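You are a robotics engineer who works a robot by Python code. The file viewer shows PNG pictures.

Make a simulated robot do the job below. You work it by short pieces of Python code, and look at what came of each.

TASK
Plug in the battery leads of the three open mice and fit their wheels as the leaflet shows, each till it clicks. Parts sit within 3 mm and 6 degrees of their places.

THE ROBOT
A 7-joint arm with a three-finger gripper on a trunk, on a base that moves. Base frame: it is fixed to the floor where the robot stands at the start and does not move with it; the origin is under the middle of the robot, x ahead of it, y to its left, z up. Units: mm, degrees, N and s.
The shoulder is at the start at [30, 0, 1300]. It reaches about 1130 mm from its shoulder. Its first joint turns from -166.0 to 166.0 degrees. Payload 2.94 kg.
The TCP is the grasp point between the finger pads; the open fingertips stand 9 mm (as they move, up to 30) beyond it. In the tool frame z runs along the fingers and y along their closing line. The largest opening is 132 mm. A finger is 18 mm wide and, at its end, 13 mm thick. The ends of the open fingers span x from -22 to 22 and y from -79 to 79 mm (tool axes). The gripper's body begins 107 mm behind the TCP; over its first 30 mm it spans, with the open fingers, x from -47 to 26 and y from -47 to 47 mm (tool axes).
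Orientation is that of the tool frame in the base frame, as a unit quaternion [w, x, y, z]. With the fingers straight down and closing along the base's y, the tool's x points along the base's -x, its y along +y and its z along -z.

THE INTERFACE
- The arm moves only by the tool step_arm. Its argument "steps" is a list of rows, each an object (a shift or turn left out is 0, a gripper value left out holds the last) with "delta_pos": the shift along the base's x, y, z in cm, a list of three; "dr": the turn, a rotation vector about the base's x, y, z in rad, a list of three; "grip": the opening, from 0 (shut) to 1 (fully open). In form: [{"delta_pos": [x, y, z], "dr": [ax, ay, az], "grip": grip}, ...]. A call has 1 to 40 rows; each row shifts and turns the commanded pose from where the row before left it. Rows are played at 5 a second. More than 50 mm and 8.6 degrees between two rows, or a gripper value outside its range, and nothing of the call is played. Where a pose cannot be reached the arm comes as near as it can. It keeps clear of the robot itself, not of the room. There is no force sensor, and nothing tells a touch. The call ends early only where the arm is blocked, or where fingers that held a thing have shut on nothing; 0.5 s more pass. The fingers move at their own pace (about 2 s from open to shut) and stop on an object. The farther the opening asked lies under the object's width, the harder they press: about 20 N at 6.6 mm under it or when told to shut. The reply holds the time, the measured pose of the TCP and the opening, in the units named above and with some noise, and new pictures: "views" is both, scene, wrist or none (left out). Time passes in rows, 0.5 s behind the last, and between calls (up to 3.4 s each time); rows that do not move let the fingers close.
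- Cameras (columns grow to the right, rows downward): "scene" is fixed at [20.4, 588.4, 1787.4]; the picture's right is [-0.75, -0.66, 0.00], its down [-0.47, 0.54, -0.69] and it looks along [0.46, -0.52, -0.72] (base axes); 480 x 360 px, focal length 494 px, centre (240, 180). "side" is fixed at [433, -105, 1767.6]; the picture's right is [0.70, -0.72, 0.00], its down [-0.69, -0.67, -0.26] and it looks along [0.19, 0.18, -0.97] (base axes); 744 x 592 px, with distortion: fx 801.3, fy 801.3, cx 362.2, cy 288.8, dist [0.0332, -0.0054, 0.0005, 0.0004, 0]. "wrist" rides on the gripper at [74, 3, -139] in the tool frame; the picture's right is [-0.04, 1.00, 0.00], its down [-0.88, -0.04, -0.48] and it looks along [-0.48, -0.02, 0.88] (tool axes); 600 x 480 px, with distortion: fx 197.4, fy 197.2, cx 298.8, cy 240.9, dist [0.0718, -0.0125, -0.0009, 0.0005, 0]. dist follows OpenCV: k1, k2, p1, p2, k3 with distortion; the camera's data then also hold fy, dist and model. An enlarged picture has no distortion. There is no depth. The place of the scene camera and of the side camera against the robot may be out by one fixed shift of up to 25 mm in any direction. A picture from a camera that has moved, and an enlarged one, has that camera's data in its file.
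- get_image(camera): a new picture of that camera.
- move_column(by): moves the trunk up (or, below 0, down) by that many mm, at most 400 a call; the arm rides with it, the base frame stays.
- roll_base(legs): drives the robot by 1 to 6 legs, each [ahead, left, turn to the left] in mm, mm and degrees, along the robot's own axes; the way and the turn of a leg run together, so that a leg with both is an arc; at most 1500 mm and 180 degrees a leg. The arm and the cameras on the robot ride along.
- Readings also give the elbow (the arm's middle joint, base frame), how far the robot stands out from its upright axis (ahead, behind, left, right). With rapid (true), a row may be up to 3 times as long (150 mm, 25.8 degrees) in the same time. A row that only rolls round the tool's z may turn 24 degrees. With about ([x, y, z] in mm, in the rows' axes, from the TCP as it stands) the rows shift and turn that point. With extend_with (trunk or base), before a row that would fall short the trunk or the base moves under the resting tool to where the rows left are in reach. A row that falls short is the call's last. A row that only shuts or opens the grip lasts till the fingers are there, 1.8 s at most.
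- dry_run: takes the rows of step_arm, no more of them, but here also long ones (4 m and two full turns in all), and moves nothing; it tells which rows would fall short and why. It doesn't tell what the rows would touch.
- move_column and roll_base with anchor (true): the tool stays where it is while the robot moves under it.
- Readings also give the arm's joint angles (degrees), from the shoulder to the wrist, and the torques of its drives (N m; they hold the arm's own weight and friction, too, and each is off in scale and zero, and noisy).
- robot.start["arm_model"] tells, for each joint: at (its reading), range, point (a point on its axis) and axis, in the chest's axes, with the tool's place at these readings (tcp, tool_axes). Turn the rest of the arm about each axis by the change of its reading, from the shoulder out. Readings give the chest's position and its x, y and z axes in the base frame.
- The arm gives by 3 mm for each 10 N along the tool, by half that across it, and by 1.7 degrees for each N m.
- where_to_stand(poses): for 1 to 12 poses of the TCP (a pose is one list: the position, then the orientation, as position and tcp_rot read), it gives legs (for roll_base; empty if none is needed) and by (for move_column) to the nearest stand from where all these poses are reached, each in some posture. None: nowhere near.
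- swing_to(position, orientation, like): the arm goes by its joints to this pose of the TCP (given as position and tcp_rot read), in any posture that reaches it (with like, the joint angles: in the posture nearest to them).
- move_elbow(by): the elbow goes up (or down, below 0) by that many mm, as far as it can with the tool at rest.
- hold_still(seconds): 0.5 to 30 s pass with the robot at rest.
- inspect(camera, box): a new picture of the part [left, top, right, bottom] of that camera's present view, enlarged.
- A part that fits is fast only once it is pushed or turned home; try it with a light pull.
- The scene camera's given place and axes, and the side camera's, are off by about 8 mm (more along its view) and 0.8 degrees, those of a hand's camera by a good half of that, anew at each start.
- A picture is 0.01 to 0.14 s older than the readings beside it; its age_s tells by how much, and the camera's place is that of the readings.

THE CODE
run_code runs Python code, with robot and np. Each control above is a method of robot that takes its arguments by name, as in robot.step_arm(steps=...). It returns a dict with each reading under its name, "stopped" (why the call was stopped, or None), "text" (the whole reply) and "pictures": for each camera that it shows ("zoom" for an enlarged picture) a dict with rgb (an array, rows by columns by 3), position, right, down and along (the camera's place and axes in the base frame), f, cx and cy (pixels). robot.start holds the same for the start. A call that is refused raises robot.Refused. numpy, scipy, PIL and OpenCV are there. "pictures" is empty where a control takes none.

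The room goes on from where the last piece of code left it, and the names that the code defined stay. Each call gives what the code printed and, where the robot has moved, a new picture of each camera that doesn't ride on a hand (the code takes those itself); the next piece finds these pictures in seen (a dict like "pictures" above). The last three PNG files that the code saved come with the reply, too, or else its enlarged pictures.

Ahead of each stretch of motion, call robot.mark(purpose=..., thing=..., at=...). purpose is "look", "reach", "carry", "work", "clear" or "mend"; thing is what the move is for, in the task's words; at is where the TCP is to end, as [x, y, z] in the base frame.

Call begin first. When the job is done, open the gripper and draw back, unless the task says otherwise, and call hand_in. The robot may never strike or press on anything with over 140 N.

Request:
begin()

```text
The code runs in /workdir/runs/start0.
t: 0.0
position: [388.3, -362.1, 1091.1]
tcp_rot: [-0.001, 0.001, 1.0, 0.0]
width: 132.1
joint angles: [45.5, 13.3, 25.4, 104.3, 0.1, 36.9, -45.6]
joint torques: [-4.08, -24.21, -21.82, -11.45, 0.48, -0.12, -0.01]
elbow: [184.9, -160.2, 1668.5]
trunk travel left (down, up): [-363.0, 177.0]
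robot x, y, heading: [0.9, -0.2, -0.2]
stands out: [455.0, 270.0, 270.0, 452.0]
chest position: [4.7, -1.6, 1296.9]
chest axes: [[1.0, 0.0, -0.0032], [0.0, 1.0, 0.0018], [0.0032, -0.0018, 1.0]]
at 0 s; pictures: scene, side
```

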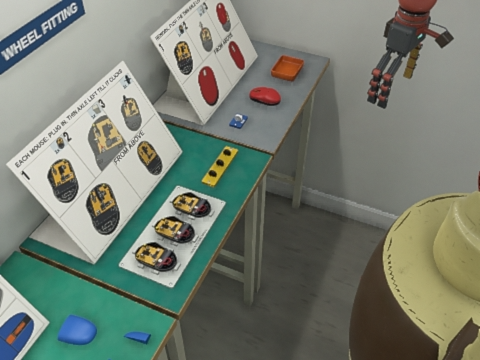

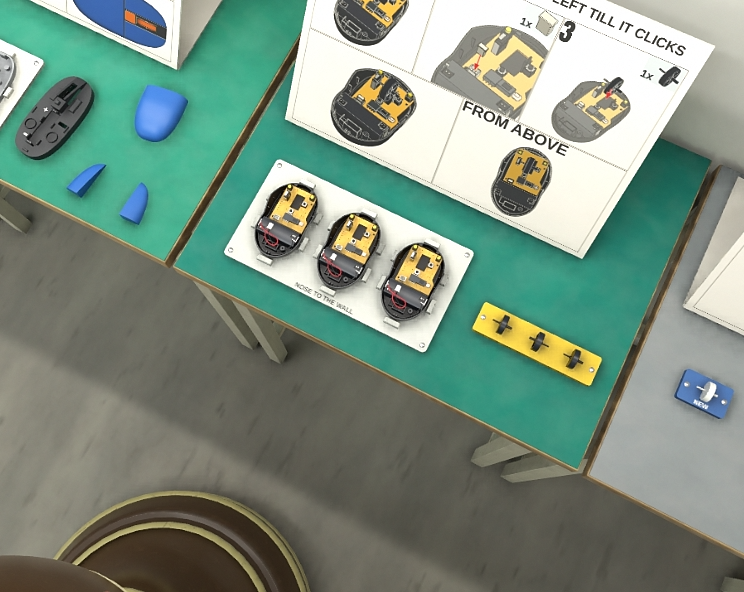

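```python
print(robot.start.keys())
print(robot.start['arm_model'])
for k,v in robot.start['pictures'].items():
    print(k,{a:b for a,b in v.items() if a!='rgb'})
from PIL import Image
r=robot.inspect(camera='scene',box=[0,50,200,270]); Image.fromarray(r['pictures']['zoom']['rgb']).save('a.png'); print(r['text'])
r=robot.inspect(camera='side',box=[280,0,720,260]); Image.fromarray(r['pictures']['zoom']['rgb']).save('b.png')
r=robot.inspect(camera='side',box=[220,150,480,360]); Image.fromarray(r['pictures']['zoom']['rgb']).save('c.png')
print({a:b for a,b in r['pictures']['zoom'].items() if a!='rgb'})
```

```text
dict_keys(['stopped', 'text', 't', 'position', 'tcp_rot', 'width', 'joint angles', 'joint torques', 'elbow', 'trunk travel left (down, up)', 'robot x, y, heading', 'stands out', 'chest position', 'chest axes', 'pictures', 'arm_model'])
{'at': [45.54, 13.34, 25.37, 104.26, 0.09, 36.89, -45.61], 'range': [[-164.0, 164.0], [-84.0, 118.0], [-26.0, 95.0], [2.0, 147.0], [-164.0, 164.0], [-115.0, 115.0], [-172.0, 172.0]], 'point': [[26.4, 2.0, -176.8], [25.8, 2.4, 1.2], [61.2, -34.1, 218.9], [181.4, -156.8, 368.0], [260.7, -237.4, 287.9], [379.8, -358.4, 64.4], [380.1, -358.6, -5.6]], 'axis': [[0.0032, -0.0018, -1.0], [0.7137, 0.7004, 0.001], [0.7137, 0.7004, 0.001], [0.7137, 0.7004, 0.001], [0.4243, -0.4312, -0.7963], [0.7146, 0.6996, 0.002], [0.0054, -0.0027, -1.0]], 'slides': [False, False, False, False, False, False, False], 'tcp': [381.2, -359.1, -203.6], 'tool_axes': [[-1.0, 0.0, -0.0054], [0.0, 1.0, -0.0027], [0.0054, -0.0027, -1.0]]}
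scene {'position': array([  20.4,  588.4, 1787.4]), 'right': array([-0.7535, -0.6575,  0.    ]), 'down': array([-0.4744,  0.5436, -0.6924]), 'along': array([ 0.4552, -0.5217, -0.7215]), 'f': 494.5, 'cx': 240.0, 'cy': 180.0, 'age_s': 0.051}
wrist {'position': array([ 315.1, -361.1, 1230. ]), 'right': array([0.043 , 0.9991, 0.0014]), 'down': array([ 0.8796, -0.0385,  0.4741]), 'along': array([ 0.4737, -0.0192, -0.8804]), 'f': 197.4, 'cx': 298.8, 'cy': 240.9, 'fy': 197.2, 'dist': array([ 0.0718, -0.0125, -0.0009,  0.0005,  0.    ]), 'model': 'radial', 'age_s': 0.041}
side {'position': array([ 433. , -105. , 1767.6]), 'right': array([ 0.6956, -0.7185,  0.    ]), 'down': array([-0.6941, -0.672 , -0.258 ]), 'along': array([ 0.1854,  0.1795, -0.9661]), 'f': 801.3, 'cx': 362.2, 'cy': 288.8, 'fy': 801.3, 'dist': array([ 0.0332, -0.0054,  0.0005,  0.0004,  0.    ]), 'model': 'radial', 'age_s': 0.053}
1.64 times; it has an f, cx and cy of its own
{'position': array([ 433. , -105. , 1767.6]), 'right': array([ 0.6956, -0.7185,  0.    ]), 'down': array([-0.6941, -0.672 , -0.258 ]), 'along': array([ 0.1854,  0.1795, -0.9661]), 'f': 2252.8, 'cx': 406.1, 'cy': 389.9, 'age_s': 0.053}
at 0 s; pictures: a.png, b.png, c.png
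```

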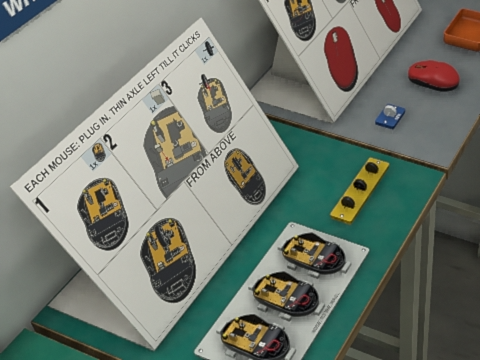

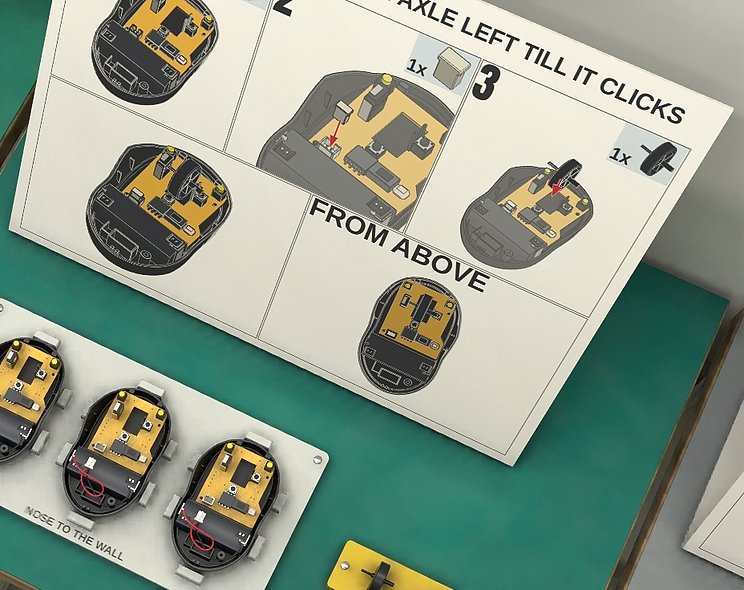

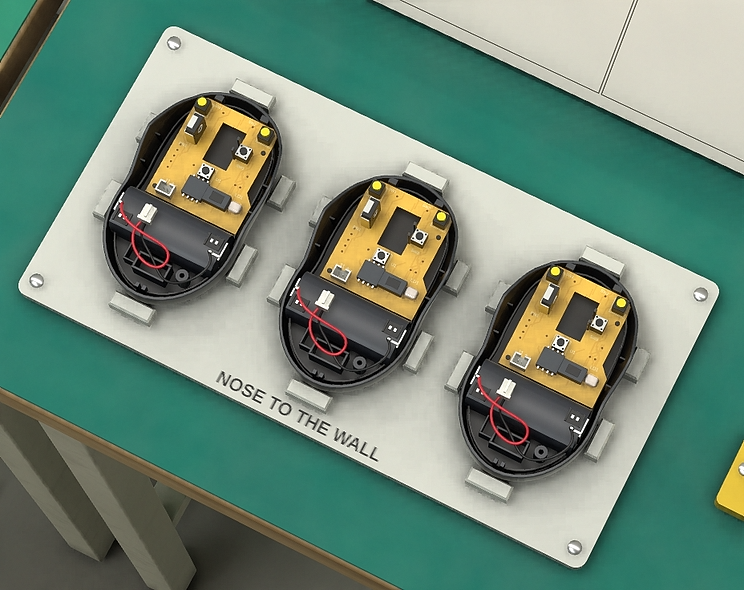

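```python
def zoom(cam,box,name=None):
    r=robot.inspect(camera=cam,box=[int(b) for b in box]); p=r['pictures']['zoom']
    if name: Image.fromarray(p['rgb']).save(name)
    return p
zoom('side',[425,5,575,125],'a.png')
zoom('side',[545,50,695,170],'b.png')
zoom('side',[465,135,575,223],'c.png')
```

```text
at 0 s; pictures: a.png, b.png, c.png
```

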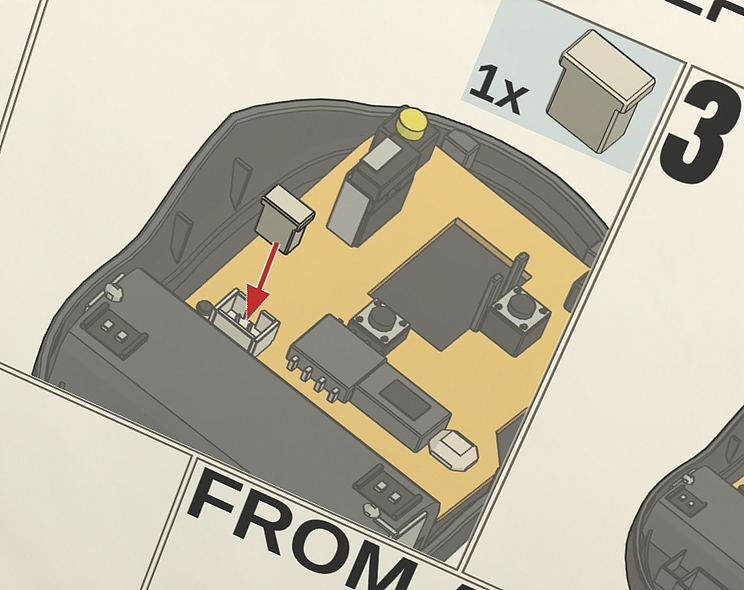

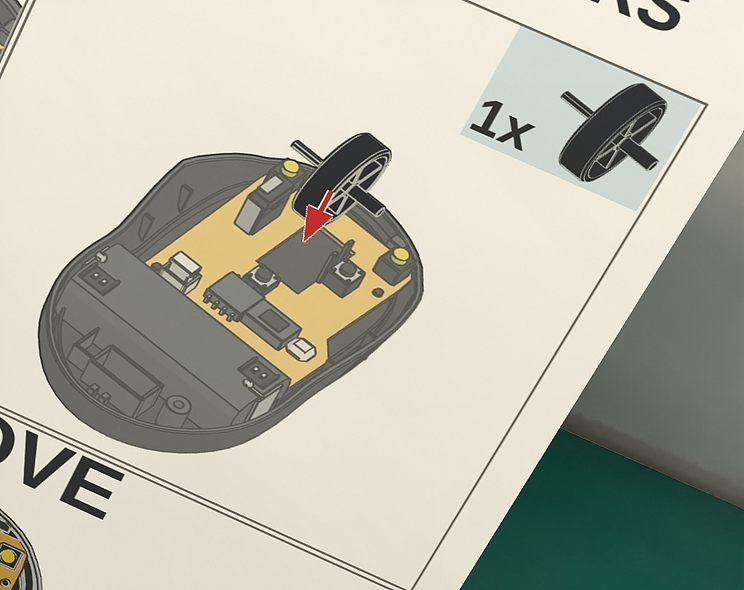

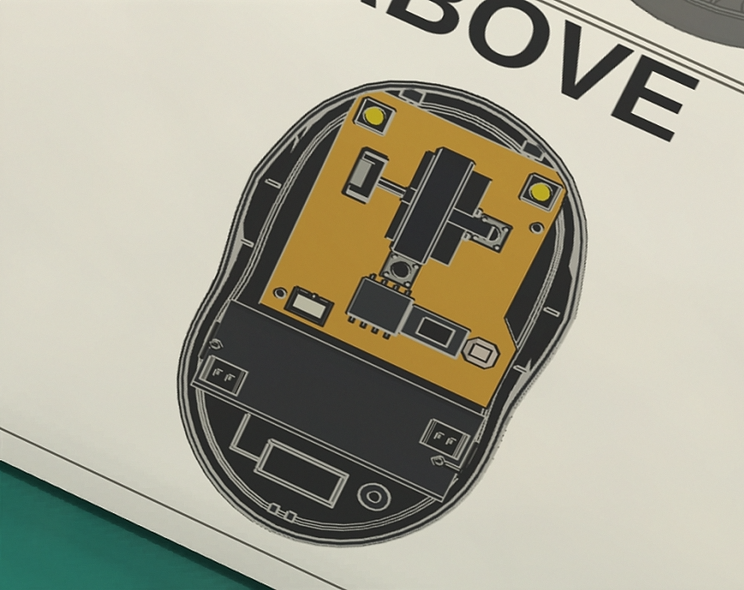

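```python
zoom('side',[315,60,435,156],'a.png')
zoom('side',[290,200,414,300],'b.png')
zoom('side',[470,285,610,397],'c.png')
```

```text
at 0 s; pictures: a.png, b.png, c.png
```

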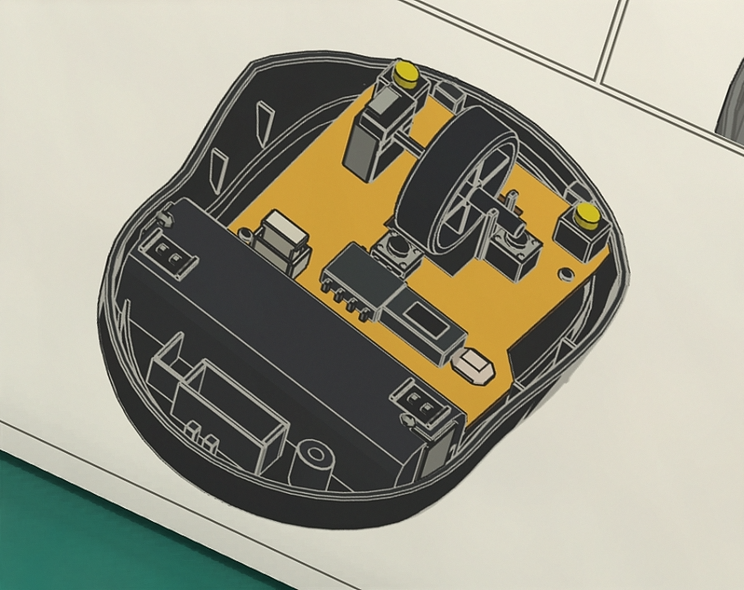

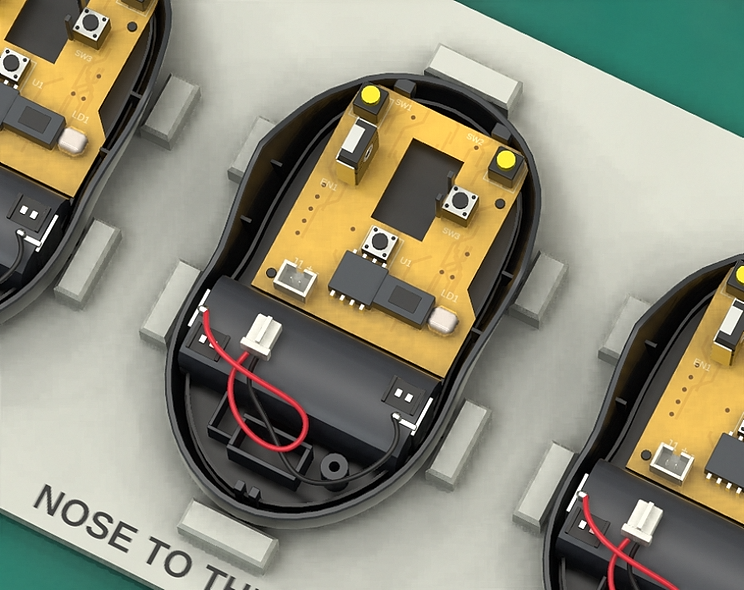

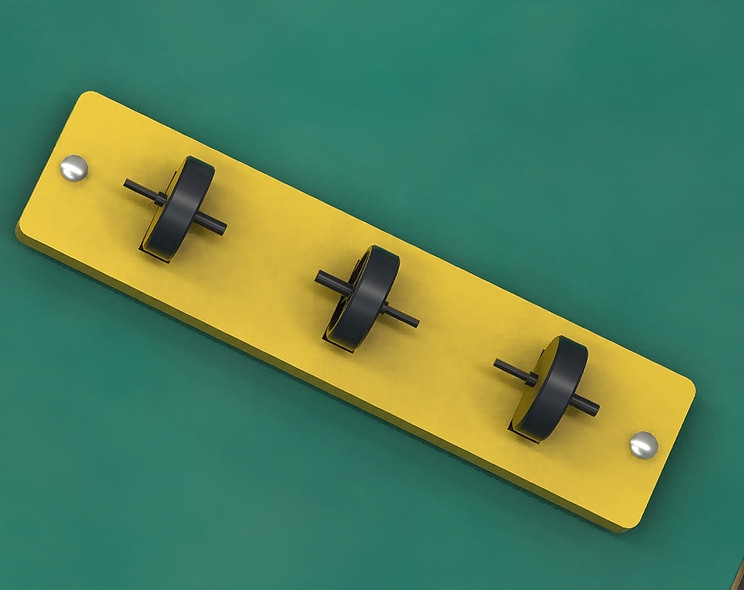

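```python
zoom('side',[316,236,361,272],'a.png')
zoom('scene',[135,190,215,250],'b.png')
zoom('scene',[10,55,160,190],'c.png')
```

```text
at 0 s; pictures: a.png, b.png, c.png
```

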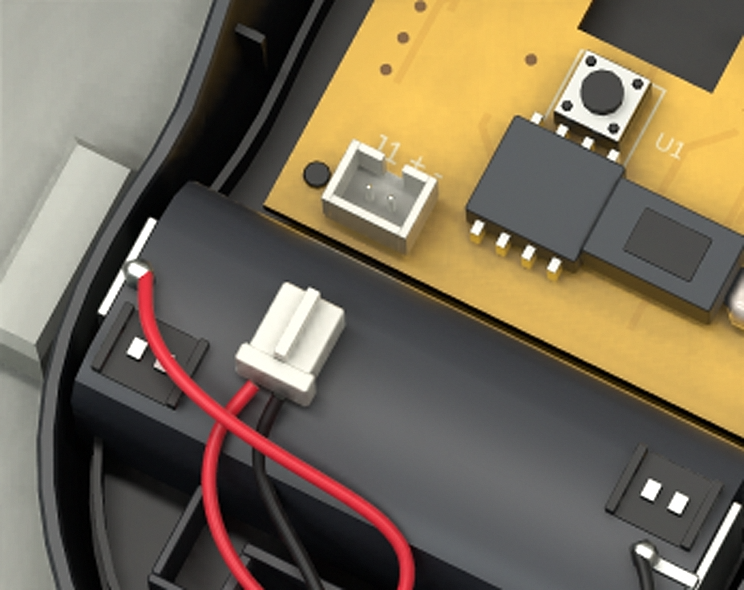

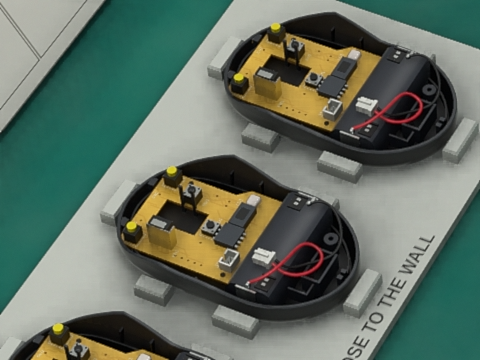

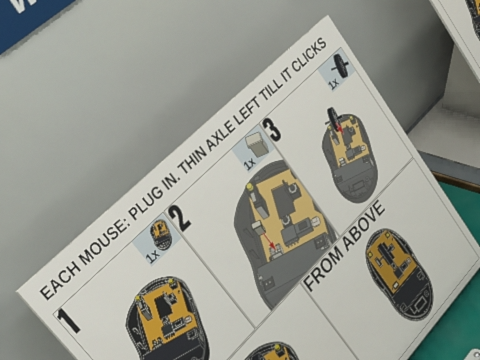

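```python
zoom('scene',[340,0,480,120],'a.png')
r=robot.get_image(camera='wrist'); W0=r['pictures']['wrist']; Image.fromarray(W0['rgb']).save('b.png')
zoom('scene',[355,50,435,115],'c.png')
print(r['text'])
```

```text
taken
at 0 s; pictures: a.png, b.png, c.png
```

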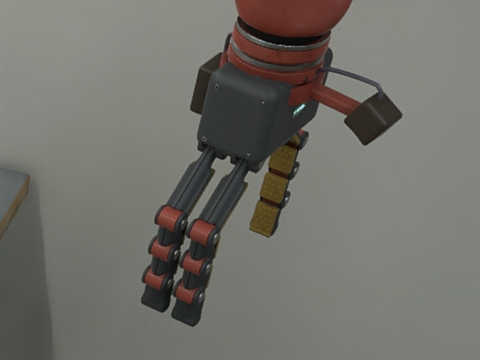

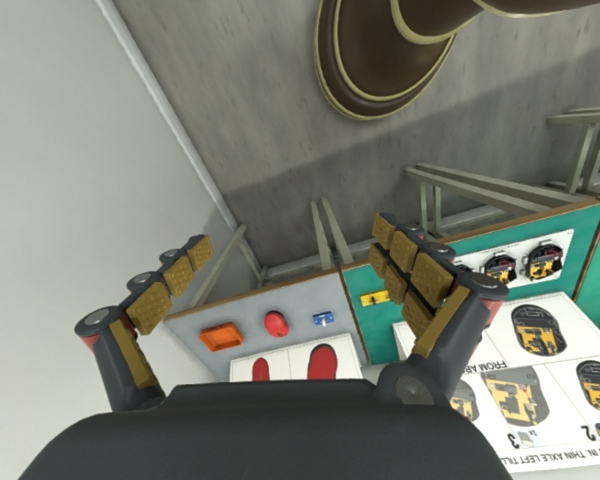

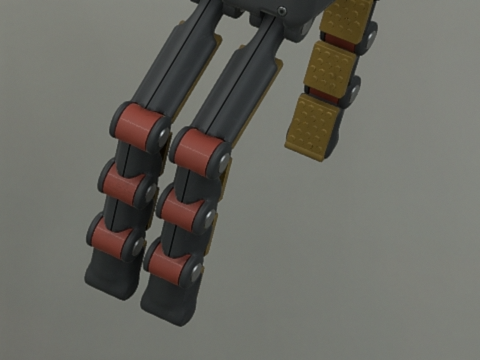

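```python
import cv2, pickle
from scipy.spatial.transform import Rotation as Rot
from scipy.optimize import least_squares
np.set_printoptions(precision=2,suppress=True,linewidth=160)
def camR(p): return np.array([p['right'],p['down'],p['along']])
def nrm(p,uv):
    uv=np.asarray(uv,float)
    if 'dist' in p:
        K=np.array([[p['f'],0,p['cx']],[0,p['fy'],p['cy']],[0,0,1]])
        return cv2.undistortPointsIter(uv.reshape(-1,1,2),K,np.array(p['dist']),None,None,(3,50,1e-9)).reshape(uv.shape)
    return (uv-[p['cx'],p['cy']])/p['f']
def ray(p,uv):
    n=nrm(p,uv); d=camR(p).T@np.array([n[0],n[1],1]); return np.array(p['position']),d/np.linalg.norm(d)
def tri(rays):
    A=np.zeros((3,3));b=np.zeros(3)
    for o,d in rays:
        M=np.eye(3)-np.outer(d,d);A+=M;b+=M@o
    x=np.linalg.solve(A,b)
    return x,[float(np.linalg.norm(np.cross(x-o,d))) for o,d in rays]
Zs=zoom('scene',[110,135,310,290],'a.png')
Zw=zoom('wrist',[440,205,590,325],'b.png')
Zw2=zoom('wrist',[300,255,420,351],'c.png')
for z in (Zs,Zw,Zw2): print({a:b for a,b in z.items() if a!='rgb'},z['rgb'].shape)
```

```text
{'position': array([  20.4,  588.4, 1787.4]), 'right': array([-0.75, -0.66,  0.  ]), 'down': array([-0.47,  0.54, -0.69]), 'along': array([ 0.46, -0.52, -0.72]), 'f': 1148.6, 'cx': 309.7, 'cy': 104.5, 'age_s': 0.051} (360, 480, 3)
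{'position': array([ 315.1, -361.1, 1230. ]), 'right': array([0.04, 1.  , 0.  ]), 'down': array([ 0.88, -0.04,  0.47]), 'along': array([ 0.47, -0.02, -0.88]), 'f': 817.3, 'cx': -532.9, 'cy': 143.3, 'age_s': 0.041} (479, 600, 3)
{'position': array([ 315.1, -361.1, 1230. ]), 'right': array([0.04, 1.  , 0.  ]), 'down': array([ 0.88, -0.04,  0.47]), 'along': array([ 0.47, -0.02, -0.88]), 'f': 1001.9, 'cx': -2.9, 'cy': -70.4, 'age_s': 0.041} (479, 600, 3)
at 0 s; pictures: a.png, b.png, c.png
```

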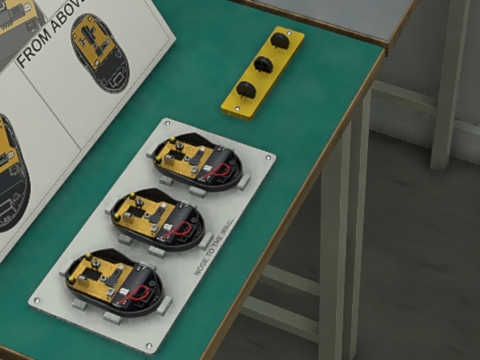

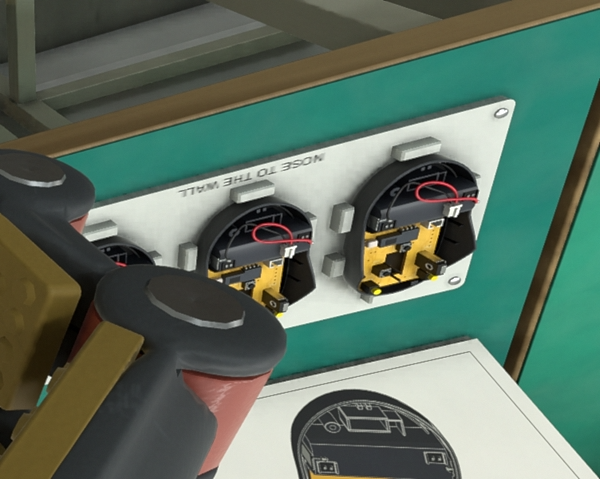

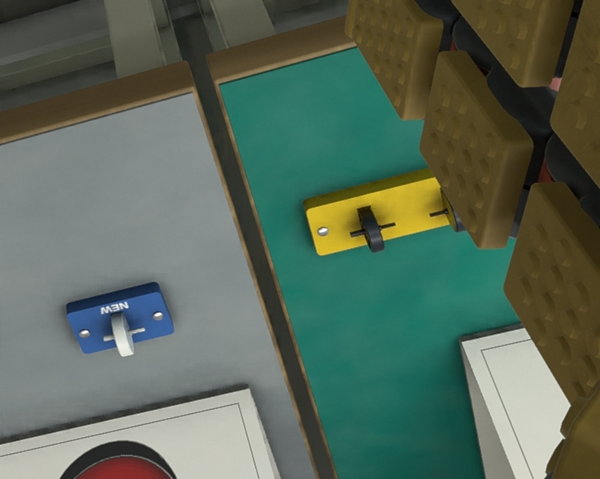

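```python
Zd=zoom('side',[220,150,480,360]); Zy=zoom('side',[470,285,610,397])
pts={'FL':[(Zd,(174,43)),(Zs,(37,300)),(Zw,(454.5,280.5))],
'NL':[(Zd,(37,281)),(Zs,(149,346)),(Zw,(501,113))],
'FR':[(Zd,(700,294.5)),(Zs,(167.5,123))],
'NR':[(Zd,(574.5,548)),(Zs,(269,157.5))],
'YL':[(Zy,(74,168)),(Zs,(237.5,109.5))],
'YR':[(Zy,(643.5,445)),(Zs,(288,33)),(Zw2,(322.5,231.5))]}
for k,v in pts.items():
    x,e=tri([ray(p,uv) for p,uv in v[:2]]); print(k,x,np.round(e,1))
    if len(v)>2:
        x,e=tri([ray(p,uv) for p,uv in (v[0],v[2])]); print('   side+wrist',x,np.round(e,1))
        x,e=tri([ray(p,uv) for p,uv in (v[1],v[2])]); print('   scene+wrist',x,np.round(e,1))
```

```text
FL [664.87 267.77 805.1 ] [3. 3.]
   side+wrist [665.02 261.93 809.93] [4.5 4.5]
   scene+wrist [671.61 267.73 803.53] [2.2 2.2]
NL [541.09 229.62 803.61] [2.3 2.3]
   side+wrist [542.66 223.94 810.72] [4.7 4.7]
   scene+wrist [547.15 229.86 803.44] [3.3 3.3]
FR [741.76  10.75 807.61] [1.8 1.8]
NR [617.98 -27.77 807.11] [1. 1.]
YL [695.47 -57.65 808.68] [1. 1.]
YR [ 737.49 -194.23  810.43] [1.5 1.5]
   side+wrist [ 734.94 -195.62  817.56] [1.7 1.7]
   scene+wrist [ 740.48 -194.37  811.14] [1.7 1.7]
at 0 s; pictures: 020_zoom.png, 021_zoom.png
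```

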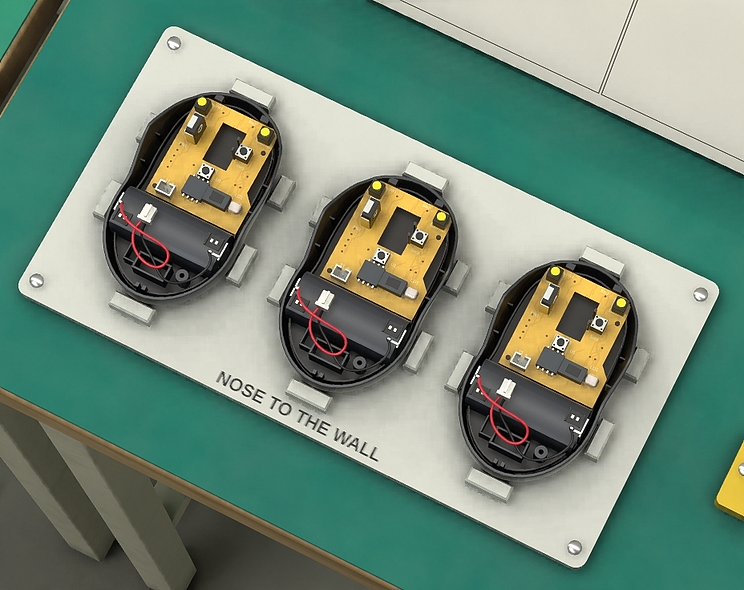

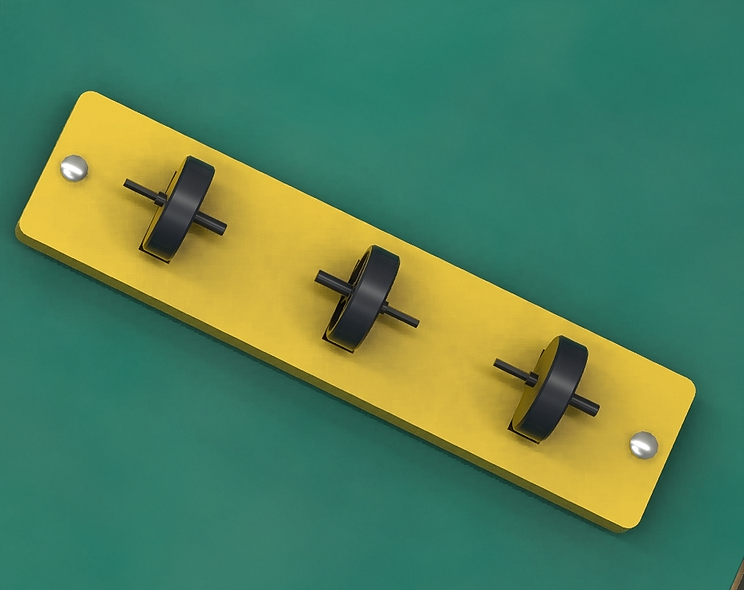

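```python
A1=zoom('side',[340,210,382,244],'a.png')
A2=zoom('scene',[152,214,182,237],'b.png')
A3=zoom('scene',[166,222,192,242],'c.png')
```

```text
at 0 s; pictures: a.png, b.png, c.png
```

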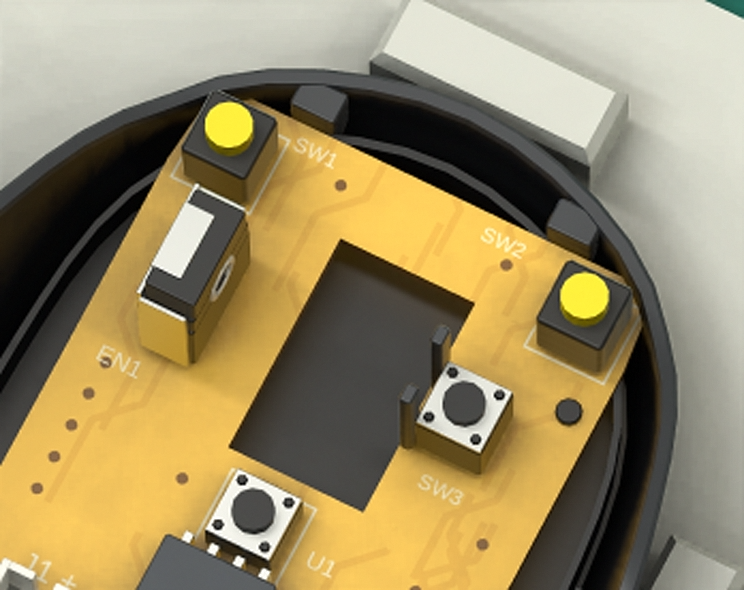

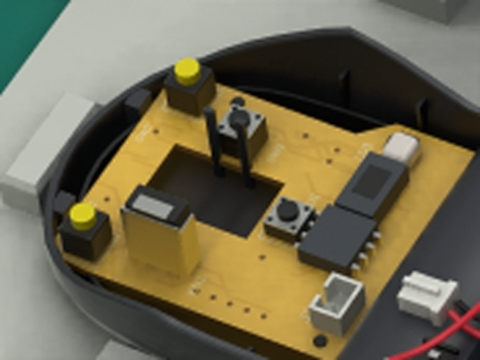

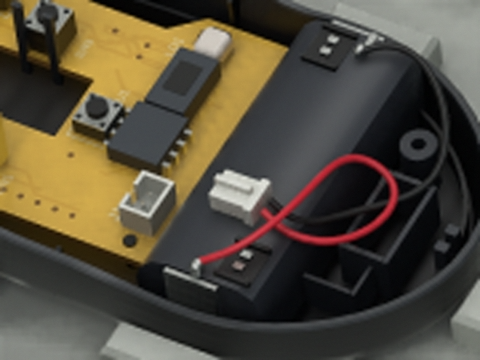

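```python
B1=zoom('side',[482,308,524,341],'a.png')
B2=zoom('scene',[196,146,250,187],'b.png')
B3=zoom('side',[518,325,560,358],'c.png')
```

```text
at 0 s; pictures: a.png, b.png, c.png
```

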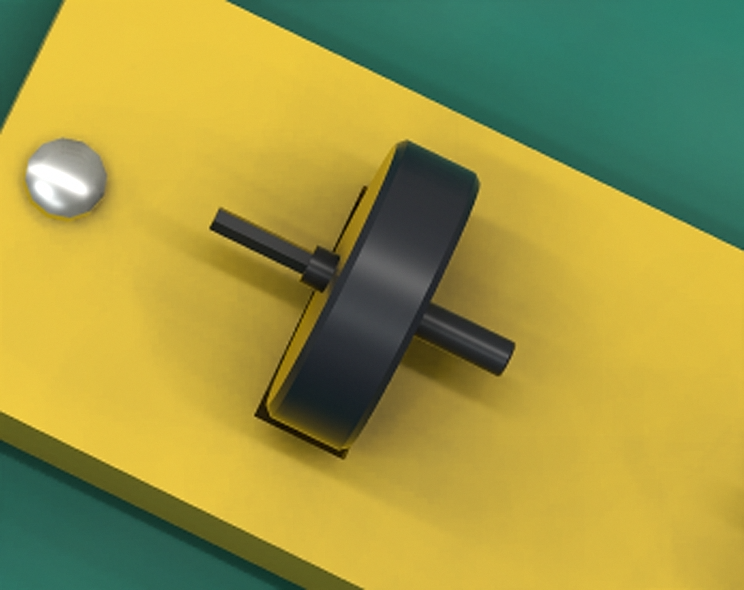

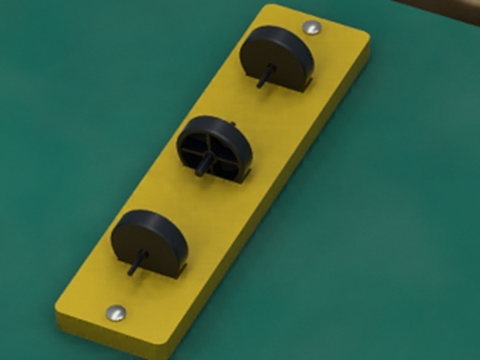

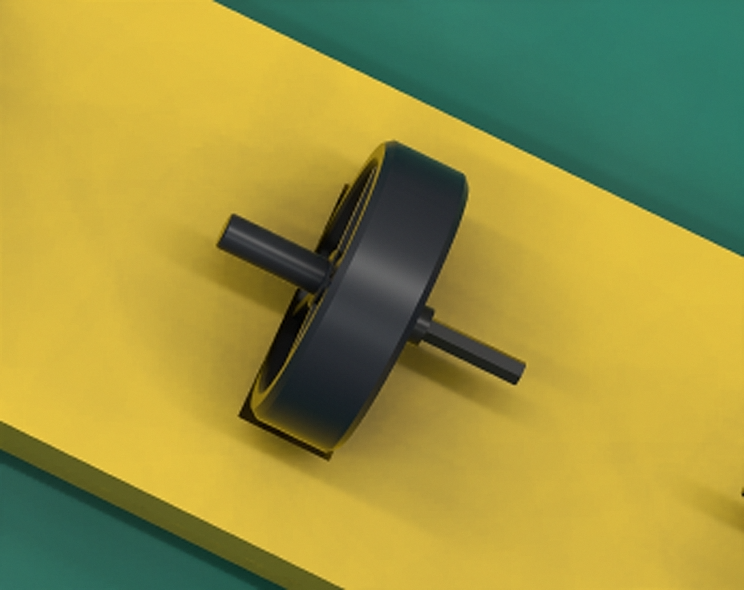

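```python
zoom('side',[585,68,645,116],'a.png')
zoom('scene',[140,0,260,100],'b.png')
zoom('side',[505,150,560,194],'c.png')
```

```text
at 0 s; pictures: a.png, b.png, c.png
```

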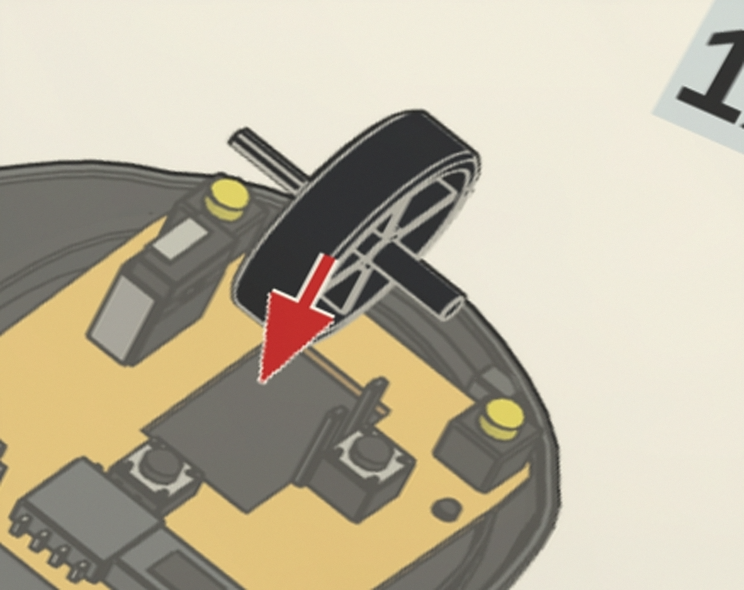

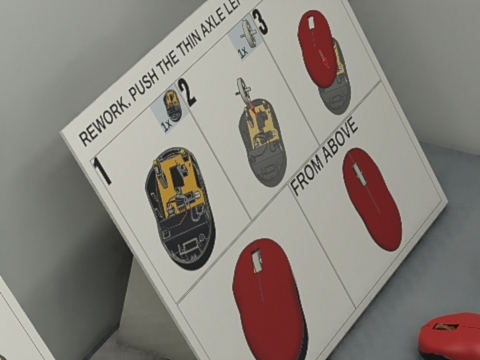

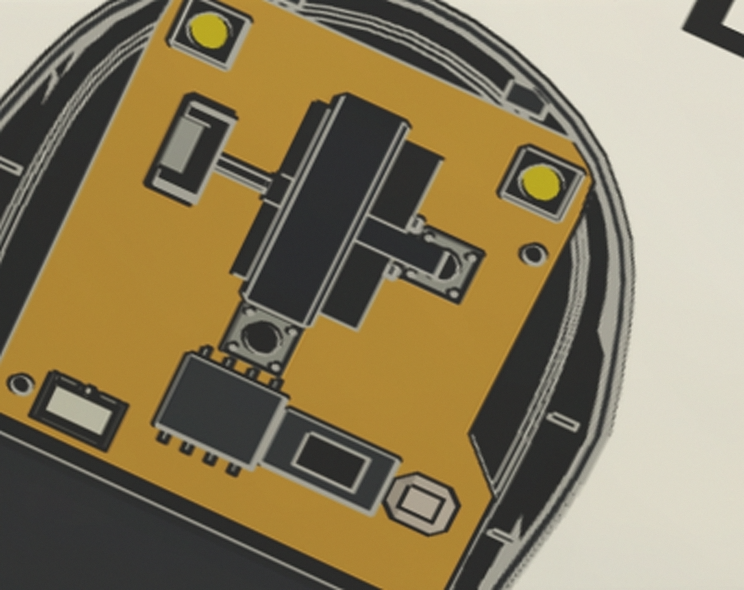

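```python
A0=zoom('side',[316,236,361,272])
S0=robot.start['pictures']['side']; C0=robot.start['pictures']['scene']
obs={k:list(v) for k,v in pts.items()}
def add(k,*a):
    obs.setdefault(k,[])
    for i in range(0,len(a),2): obs[k].append((a[i],a[i+1]))
add('m2_sw1',A1,(229,125.5),A2,(82,213))
add('m2_sw2',A1,(585,296.5),A2,(187,68))
add('m2_sw3',A1,(464.5,402.5),A2,(239,117))
add('m2_sw4',A1,(254,511),A2,(288,208))
add('m2_postF',A1,(443,333),A2,(210,111))
add('m2_v1',A1,(340.5,185),A2,(107,199.5))
add('m2_v2',A1,(506,265),A2,(156,131))
add('m2_v3',A1,(182,478),A2,(262,257))
add('m2_v4',A1,(88.5,393),A2,(213,297.5))
add('m2_v7',A1,(37,488),A2,(263.5,316))
add('m2_hFR',A1,(475,303),A2,(176,144))
add('m2_hNR',A1,(363,511),A2,(284,183))
add('m2_hNL',A1,(229,446),A2,(247,238))
add('m2_eFL',A1,(196,187),A2,(124,207))
add('m2_eFR',A1,(246,210),A2,(141,184))
add('m2_eNR',A1,(188,316),A2,(193,206))
add('m2_eNL',A1,(139,294),A2,(176,229))
add('m2_sFL',A0,(354,140),A3,(140,168))
add('m2_sFR',A0,(438,180),A3,(161,170))
obs.pop('m2_sFL');obs.pop('m2_sFR')
add('m2_sFL',A0,(354,140),A3,(119,203))
add('m2_sFR',A0,(438,180),A3,(143,168))
add('m2_sNR',A0,(406,239),A3,(175,180))
add('m2_sNL',A0,(322,197),A3,(151,215))
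add('m2_solderL',A0,(137,269),A3,(197,264))
add('m2_solderR',A0,(645,550),A3,(373,41))
add('m2_pRibF',A0,(314,291),A3,(218,175))
add('m2_pRibN',A0,(280,355),A3,(251,188))
add('m2_pFL',A0,(286,282),A3,(208,193))
add('m2_pNR',A0,(309,396),A3,(271,182))
add('m2_pNL',A0,(236,358),A3,(250,213))
add('L_BL',S0,(286,119),C0,(94,263))
add('L_BR',S0,(583,257),C0,(182,153))
add('L_TR',S0,(714,45),C0,(123,61))
add('w1_thin',B1,(215,218),B2,(130,273))
add('w2_thick',B3,(226,230),B2,(199,172))
th=np.radians(17.0)
def Bm(th): return np.array([[np.cos(th),np.sin(th),0],[-np.sin(th),np.cos(th),0],[0,0,1]])
O=np.array([641.4,120,800])
for k,v in obs.items():
    x,e=tri([ray(p,uv) for p,uv in v[:2]]); print(k,Bm(th)@(x-O),np.round(e,2))
for i in range(6):
    r=robot.get_image(camera='wrist'); p=r['pictures']['wrist']; print(p['position'],p['along'].tolist(),p['right'].tolist(),r.get('position'))
print(r.keys())
Image.fromarray(A0['rgb'][:10,:10]).save('a.png')
```

```text
FL [ 65.65 134.45   5.1 ] [2.99 2.99]
NL [-63.88 134.16   3.61] [2.29 2.29]
FR [  64.03 -133.82    7.61] [1.83 1.83]
NR [ -65.6  -134.47    7.11] [0.95 0.95]
YL [  -0.23 -185.7     8.68] [1.03 1.03]
YR [   0.02 -328.59   10.43] [1.48 1.48]
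m2_sw1 [40.71 16.15 20.54] [2.39 2.39]
m2_sw2 [ 40.53 -16.19  20.84] [2.24 2.24]
m2_sw3 [ 28.36 -11.49  19.83] [2.21 2.21]
m2_sw4 [13.22 -0.2  17.3 ] [2.21 2.21]
m2_postF [31.36 -7.95 23.91] [2.01 2.01]
m2_v1 [42.71  7.1  12.58] [2.28 2.28]
m2_v2 [42.58 -8.09 12.88] [2.25 2.25]
m2_v3 [14.41  7.04 12.56] [2.18 2.18]
m2_v4 [17.48 17.16 12.4 ] [2.21 2.21]
m2_v7 [ 8.35 17.12 12.45] [2.19 2.19]
m2_hFR [38.54 -7.3  12.55] [2.16 2.16]
m2_hNR [18.55 -7.32 12.76] [2.21 2.21]
m2_hNL [18.44  4.85 12.8 ] [2.13 2.13]
m2_eFL [33.19 15.25 25.03] [2.18 2.18]
m2_eFR [32.9  10.6  25.74] [2.03 2.03]
m2_eNR [23.16 10.77 25.27] [2.25 2.25]
m2_eNL [23.47 15.33 24.45] [2.45 2.45]
m2_sFL [ 0.27 15.64 18.02] [2.18 2.18]
m2_sFR [ 0.37  8.09 17.86] [2.15 2.15]
m2_sNR [-5.23  8.08 17.82] [2.12 2.12]
m2_sNL [-5.27 15.67 18.05] [2.08 2.08]
m2_solderL [-19.05  24.87  24.23] [2.01 2.01]
m2_solderR [-23.01 -22.41  26.87] [1.04 1.04]
m2_pRibF [-15.21  10.87  27.66] [1.97 1.97]
m2_pRibN [-21.01  10.86  27.47] [2.05 2.05]
m2_pFL [-14.97  13.51  26.11] [2.14 2.14]
m2_pNR [-22.52   7.53  25.82] [2.08 2.08]
m2_pNL [-22.44  14.12  25.9 ] [2.01 2.01]
L_BL [128.66 159.01   4.27] [3.98 3.98]
L_BR [ 128.59 -265.26    0.75] [0.27 0.27]
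L_TR [ 273.09 -261.24  274.42] [1.44 1.44]
w1_thin [   0.   -197.16   17.5 ] [1.32 1.32]
w2_thick [  -0.23 -245.58   18.3 ] [1.14 1.14]
[ 315.1 -361.1 1230. ] [0.4737, -0.0192, -0.8804] [0.043, 0.9991, 0.0014] None
[ 315.1 -361.1 1230. ] [0.4737, -0.0192, -0.8804] [0.043, 0.9991, 0.0014] None
[ 315.1 -361.1 1230. ] [0.4737, -0.0192, -0.8804] [0.043, 0.9991, 0.0014] None
[ 315.1 -361.1 1230. ] [0.4737, -0.0192, -0.8804] [0.043, 0.9991, 0.0014] None
[ 315.1 -361.1 1230. ] [0.4737, -0.0192, -0.8804] [0.043, 0.9991, 0.0014] None
[ 315.1 -361.1 1230. ] [0.4737, -0.0192, -0.8804] [0.043, 0.9991, 0.0014] None
dict_keys(['stopped', 'text', 'taken', 'pictures'])
at 0 s; pictures: a.png
```

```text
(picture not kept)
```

```python
F1=zoom('wrist',[140,215,240,295],'a.png')
F2=zoom('wrist',[350,200,470,296],'b.png')
F3=zoom('scene',[360,80,400,112],'c.png')
```

```text
at 0 s; pictures: a.png, b.png, c.png
```

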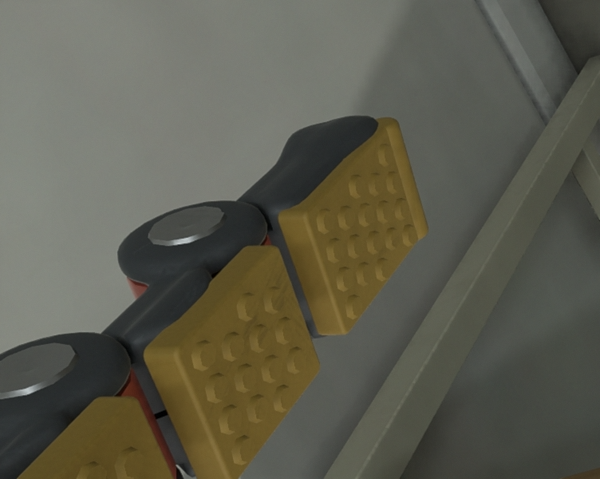

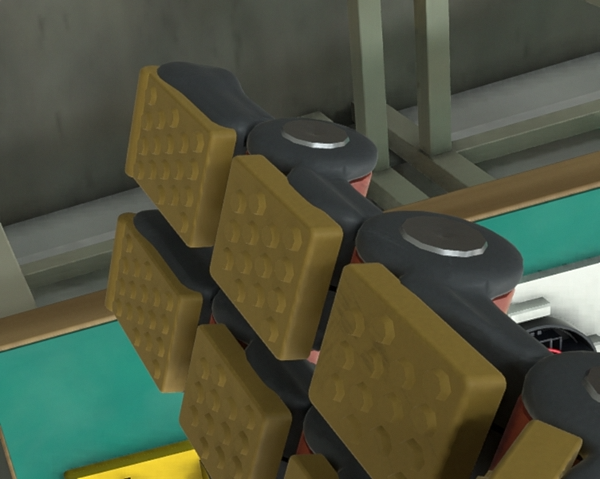

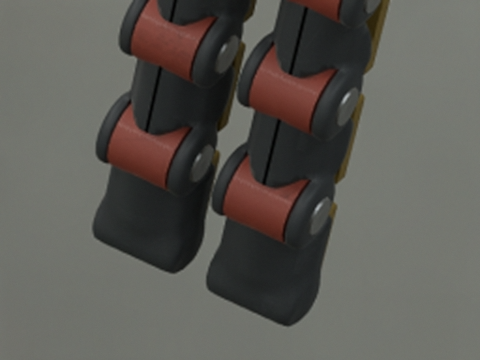

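```python
R1=zoom('side',[246,205,316,261],'a.png')
R2=zoom('side',[309,236,379,292],'b.png')
R3=zoom('side',[374,267,444,323],'c.png')
```

```text
at 0 s; pictures: a.png, b.png, c.png
```

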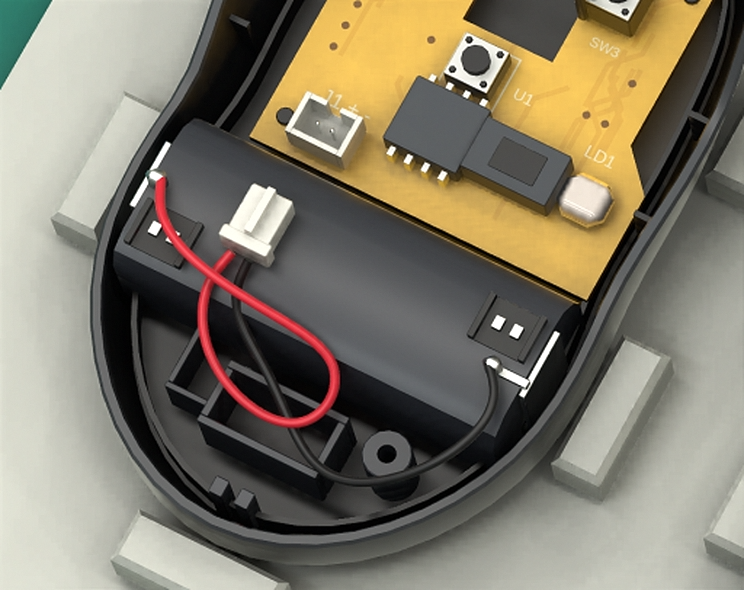

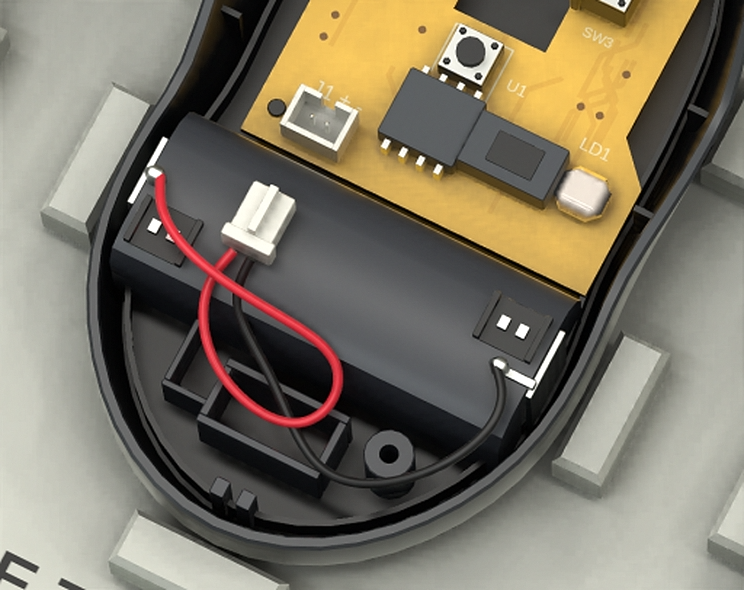

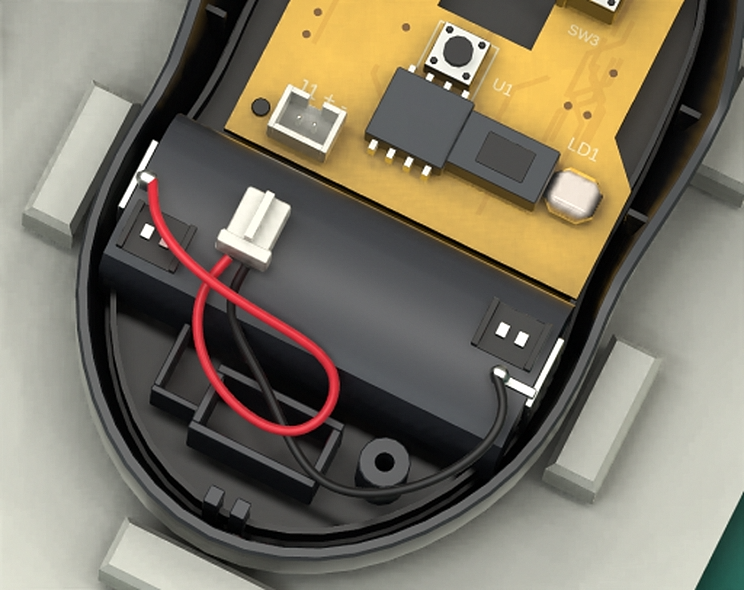

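```python
A4=zoom('scene',[150,211,200,249],'a.png')
def T(*a):
    x,e=tri([ray(a[i],a[i+1]) for i in range(0,len(a),2)]); return np.round(Bm(th)@(x-O),1),round(e[0],1)
print('boss',T(R2,(389,453),A3,(417,144)))
print('dongle NL',T(R2,(198,427),A3,(400,264)))
print('dongle NR',T(R2,(321,484),A3,(440,188)))
print('dongle FL',T(R2,(232,367),A3,(345,247)))
print('rib',T(R2,(163,385),A3,(355,290)))
print('plate F',T(R2,(165,140),A3,(164,269)))
print('plate N',T(R2,(131,201),A3,(217,285)))
print('clip dot',T(R2,(153,226),A3,(240,266)))
print('clip dotR',T(R2,(504,322),A3,(327,50)))
print('chip NL',T(R2,(377,133),A3,(158,168)))
print('chip FL',T(R2,(409,68),A3,(107,152)))
print('led',T(R2,(583,190),A3,(214,39)))
print('red loop',T(R2,(290,422),A3,(390,205)))
A5=zoom('scene',[172,227,184,236],'b.png')
A6=zoom('side',[326,242,352,263],'c.png')
```

```text
boss (array([-35.2, -14.2,  16.6]), 1.9)
dongle NL (array([-43. ,   7.1,  16.1]), 1.3)
dongle NR (array([-42. ,  -8.8,  15.6]), 1.8)
dongle FL (array([-34. ,   7.2,  15.4]), 1.9)
rib (array([-39.3,  13.5,  15. ]), 2.1)
plate F (array([-14.1,  26.2,  21.7]), 2.3)
plate N (array([-23. ,  26. ,  22.5]), 2.0)
clip dot (array([-24.8,  22.1,  23.5]), 2.0)
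clip dotR (array([-16.8, -20. ,  23.9]), 1.8)
chip NL (array([-0.4,  5.4, 15.1]), 2.1)
chip FL (array([ 8.6,  5.8, 14.9]), 2.0)
led (array([  3.9, -19.8,  16.3]), 1.8)
red loop (array([-37. ,  -2.1,  16.4]), 2.0)
at 0 s; pictures: a.png, b.png, c.png
```

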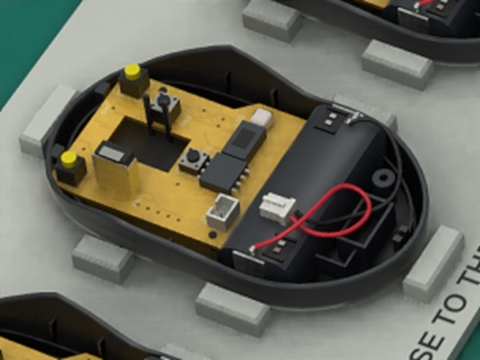

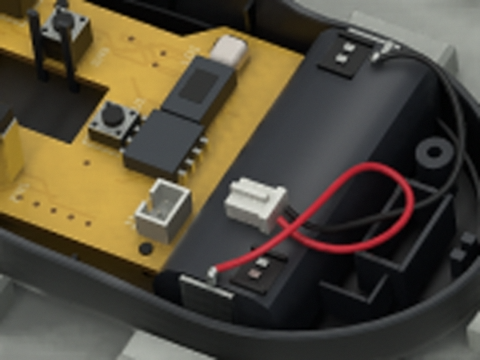

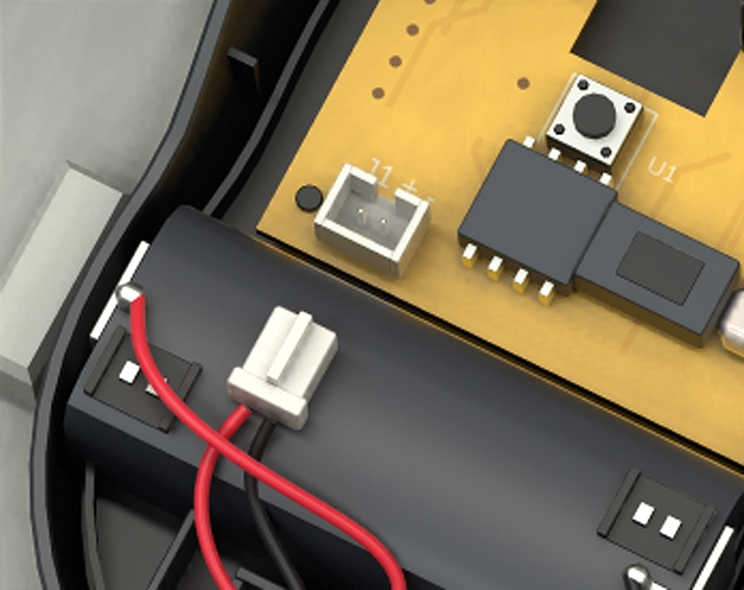

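```python
def Rq(q): return Rot.from_quat([q[1],q[2],q[3],q[0]]).as_matrix()
def qR(R):
    q=Rot.from_matrix(R).as_quat(); return [float(q[3]),float(q[0]),float(q[1]),float(q[2])]
P0=np.array(robot.start['position']); R0=Rq(robot.start['tcp_rot'])
print(R0.T@(W0['position']-P0), (camR(W0)@R0).round(4).tolist())
def toolpt(p,uv,y,P=P0,R=R0):
    o,d=ray(p,uv); o=R.T@(o-P); d=R.T@d; return o+d*(y-o[1])/d[1]
for uv in [(395,119),(428,236),(308,207),(346,335)]: print('thumb',toolpt(F1,uv,-66))
for uv in [(140,68),(125,174),(210,130),(190,247),(118,215),(105,307),(180,296),(165,392)]: print('pair',toolpt(F2,uv,66))
def B2W(b): return O+Bm(th).T@np.asarray(b,float)
def Rtool(lean=0,yaw=0):
    # lean>0: hand leans to the nose ; yaw about vertical
    Rd=np.diag([-1.,1,-1])
    return Bm(th).T@Rot.from_euler('y',lean,degrees=True).as_matrix()@Rot.from_euler('z',yaw,degrees=True).as_matrix()@Rd
def pose(b,lean=0,yaw=0): return list(map(float,B2W(b)))+qR(Rtool(lean,yaw))
for yaw in (0,180):
  for lean in (-60,-45,-30,0,20,30,45):
    print(yaw,lean,robot.where_to_stand(poses=[pose([30*np.sin(np.radians(lean)),v,50],lean,yaw) for v in (100,10,-75)])['text'])
print(robot.where_to_stand(poses=[pose([0,v,50],0,0) for v in (100,-210,-300)])['text'])
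```

```text
[  73.48    0.85 -138.75] [[-0.041, 0.9992, -0.0015], [-0.8787, -0.0367, -0.4759], [-0.4755, -0.0183, 0.8795]]
thumb [ 12.56 -66.   -12.05]
thumb [ -3.77 -66.   -12.22]
thumb [ 13.42 -66.   -33.84]
thumb [ -2.12 -66.   -34.79]
pair [ 7.98 66.   28.  ]
pair [-12.95  66.    27.61]
pair [ 9.58 66.   -2.47]
pair [-10.44  66.    -3.24]
pair [-22.    66.    28.04]
pair [-43.09  66.    27.66]
pair [-19.92  66.    -3.04]
pair [-38.87  66.    -4.25]
0 -60 legs: []
by: 0.0
0 -45 legs: []
by: 0.0
0 -30 legs: []
by: 0.0
0 0 legs: []
by: 0.0
0 20 legs: [[75.0, 0.0, 0.0]]
by: 0.0
0 30 legs: [[150.0, 0.0, 0.0]]
by: 0.0
0 45 legs: [[225.0, 0.0, 0.0]]
by: 0.0
180 -60 legs: [[0.0, 150.0, 0.0]]
by: 0.0
180 -45 legs: []
by: -100.0
180 -30 legs: []
by: 0.0
180 0 legs: [[75.0, 0.0, 0.0]]
by: 100.0
180 20 legs: [[75.0, 225.0, 0.0]]
by: 0.0
180 30 legs: [[150.0, 225.0, 0.0]]
by: 0.0
180 45 legs: [[225.0, 225.0, 0.0]]
by: 0.0
legs: [[75.0, 0.0, 0.0]]
by: 0.0
at 0 s; pictures: scene, side
```

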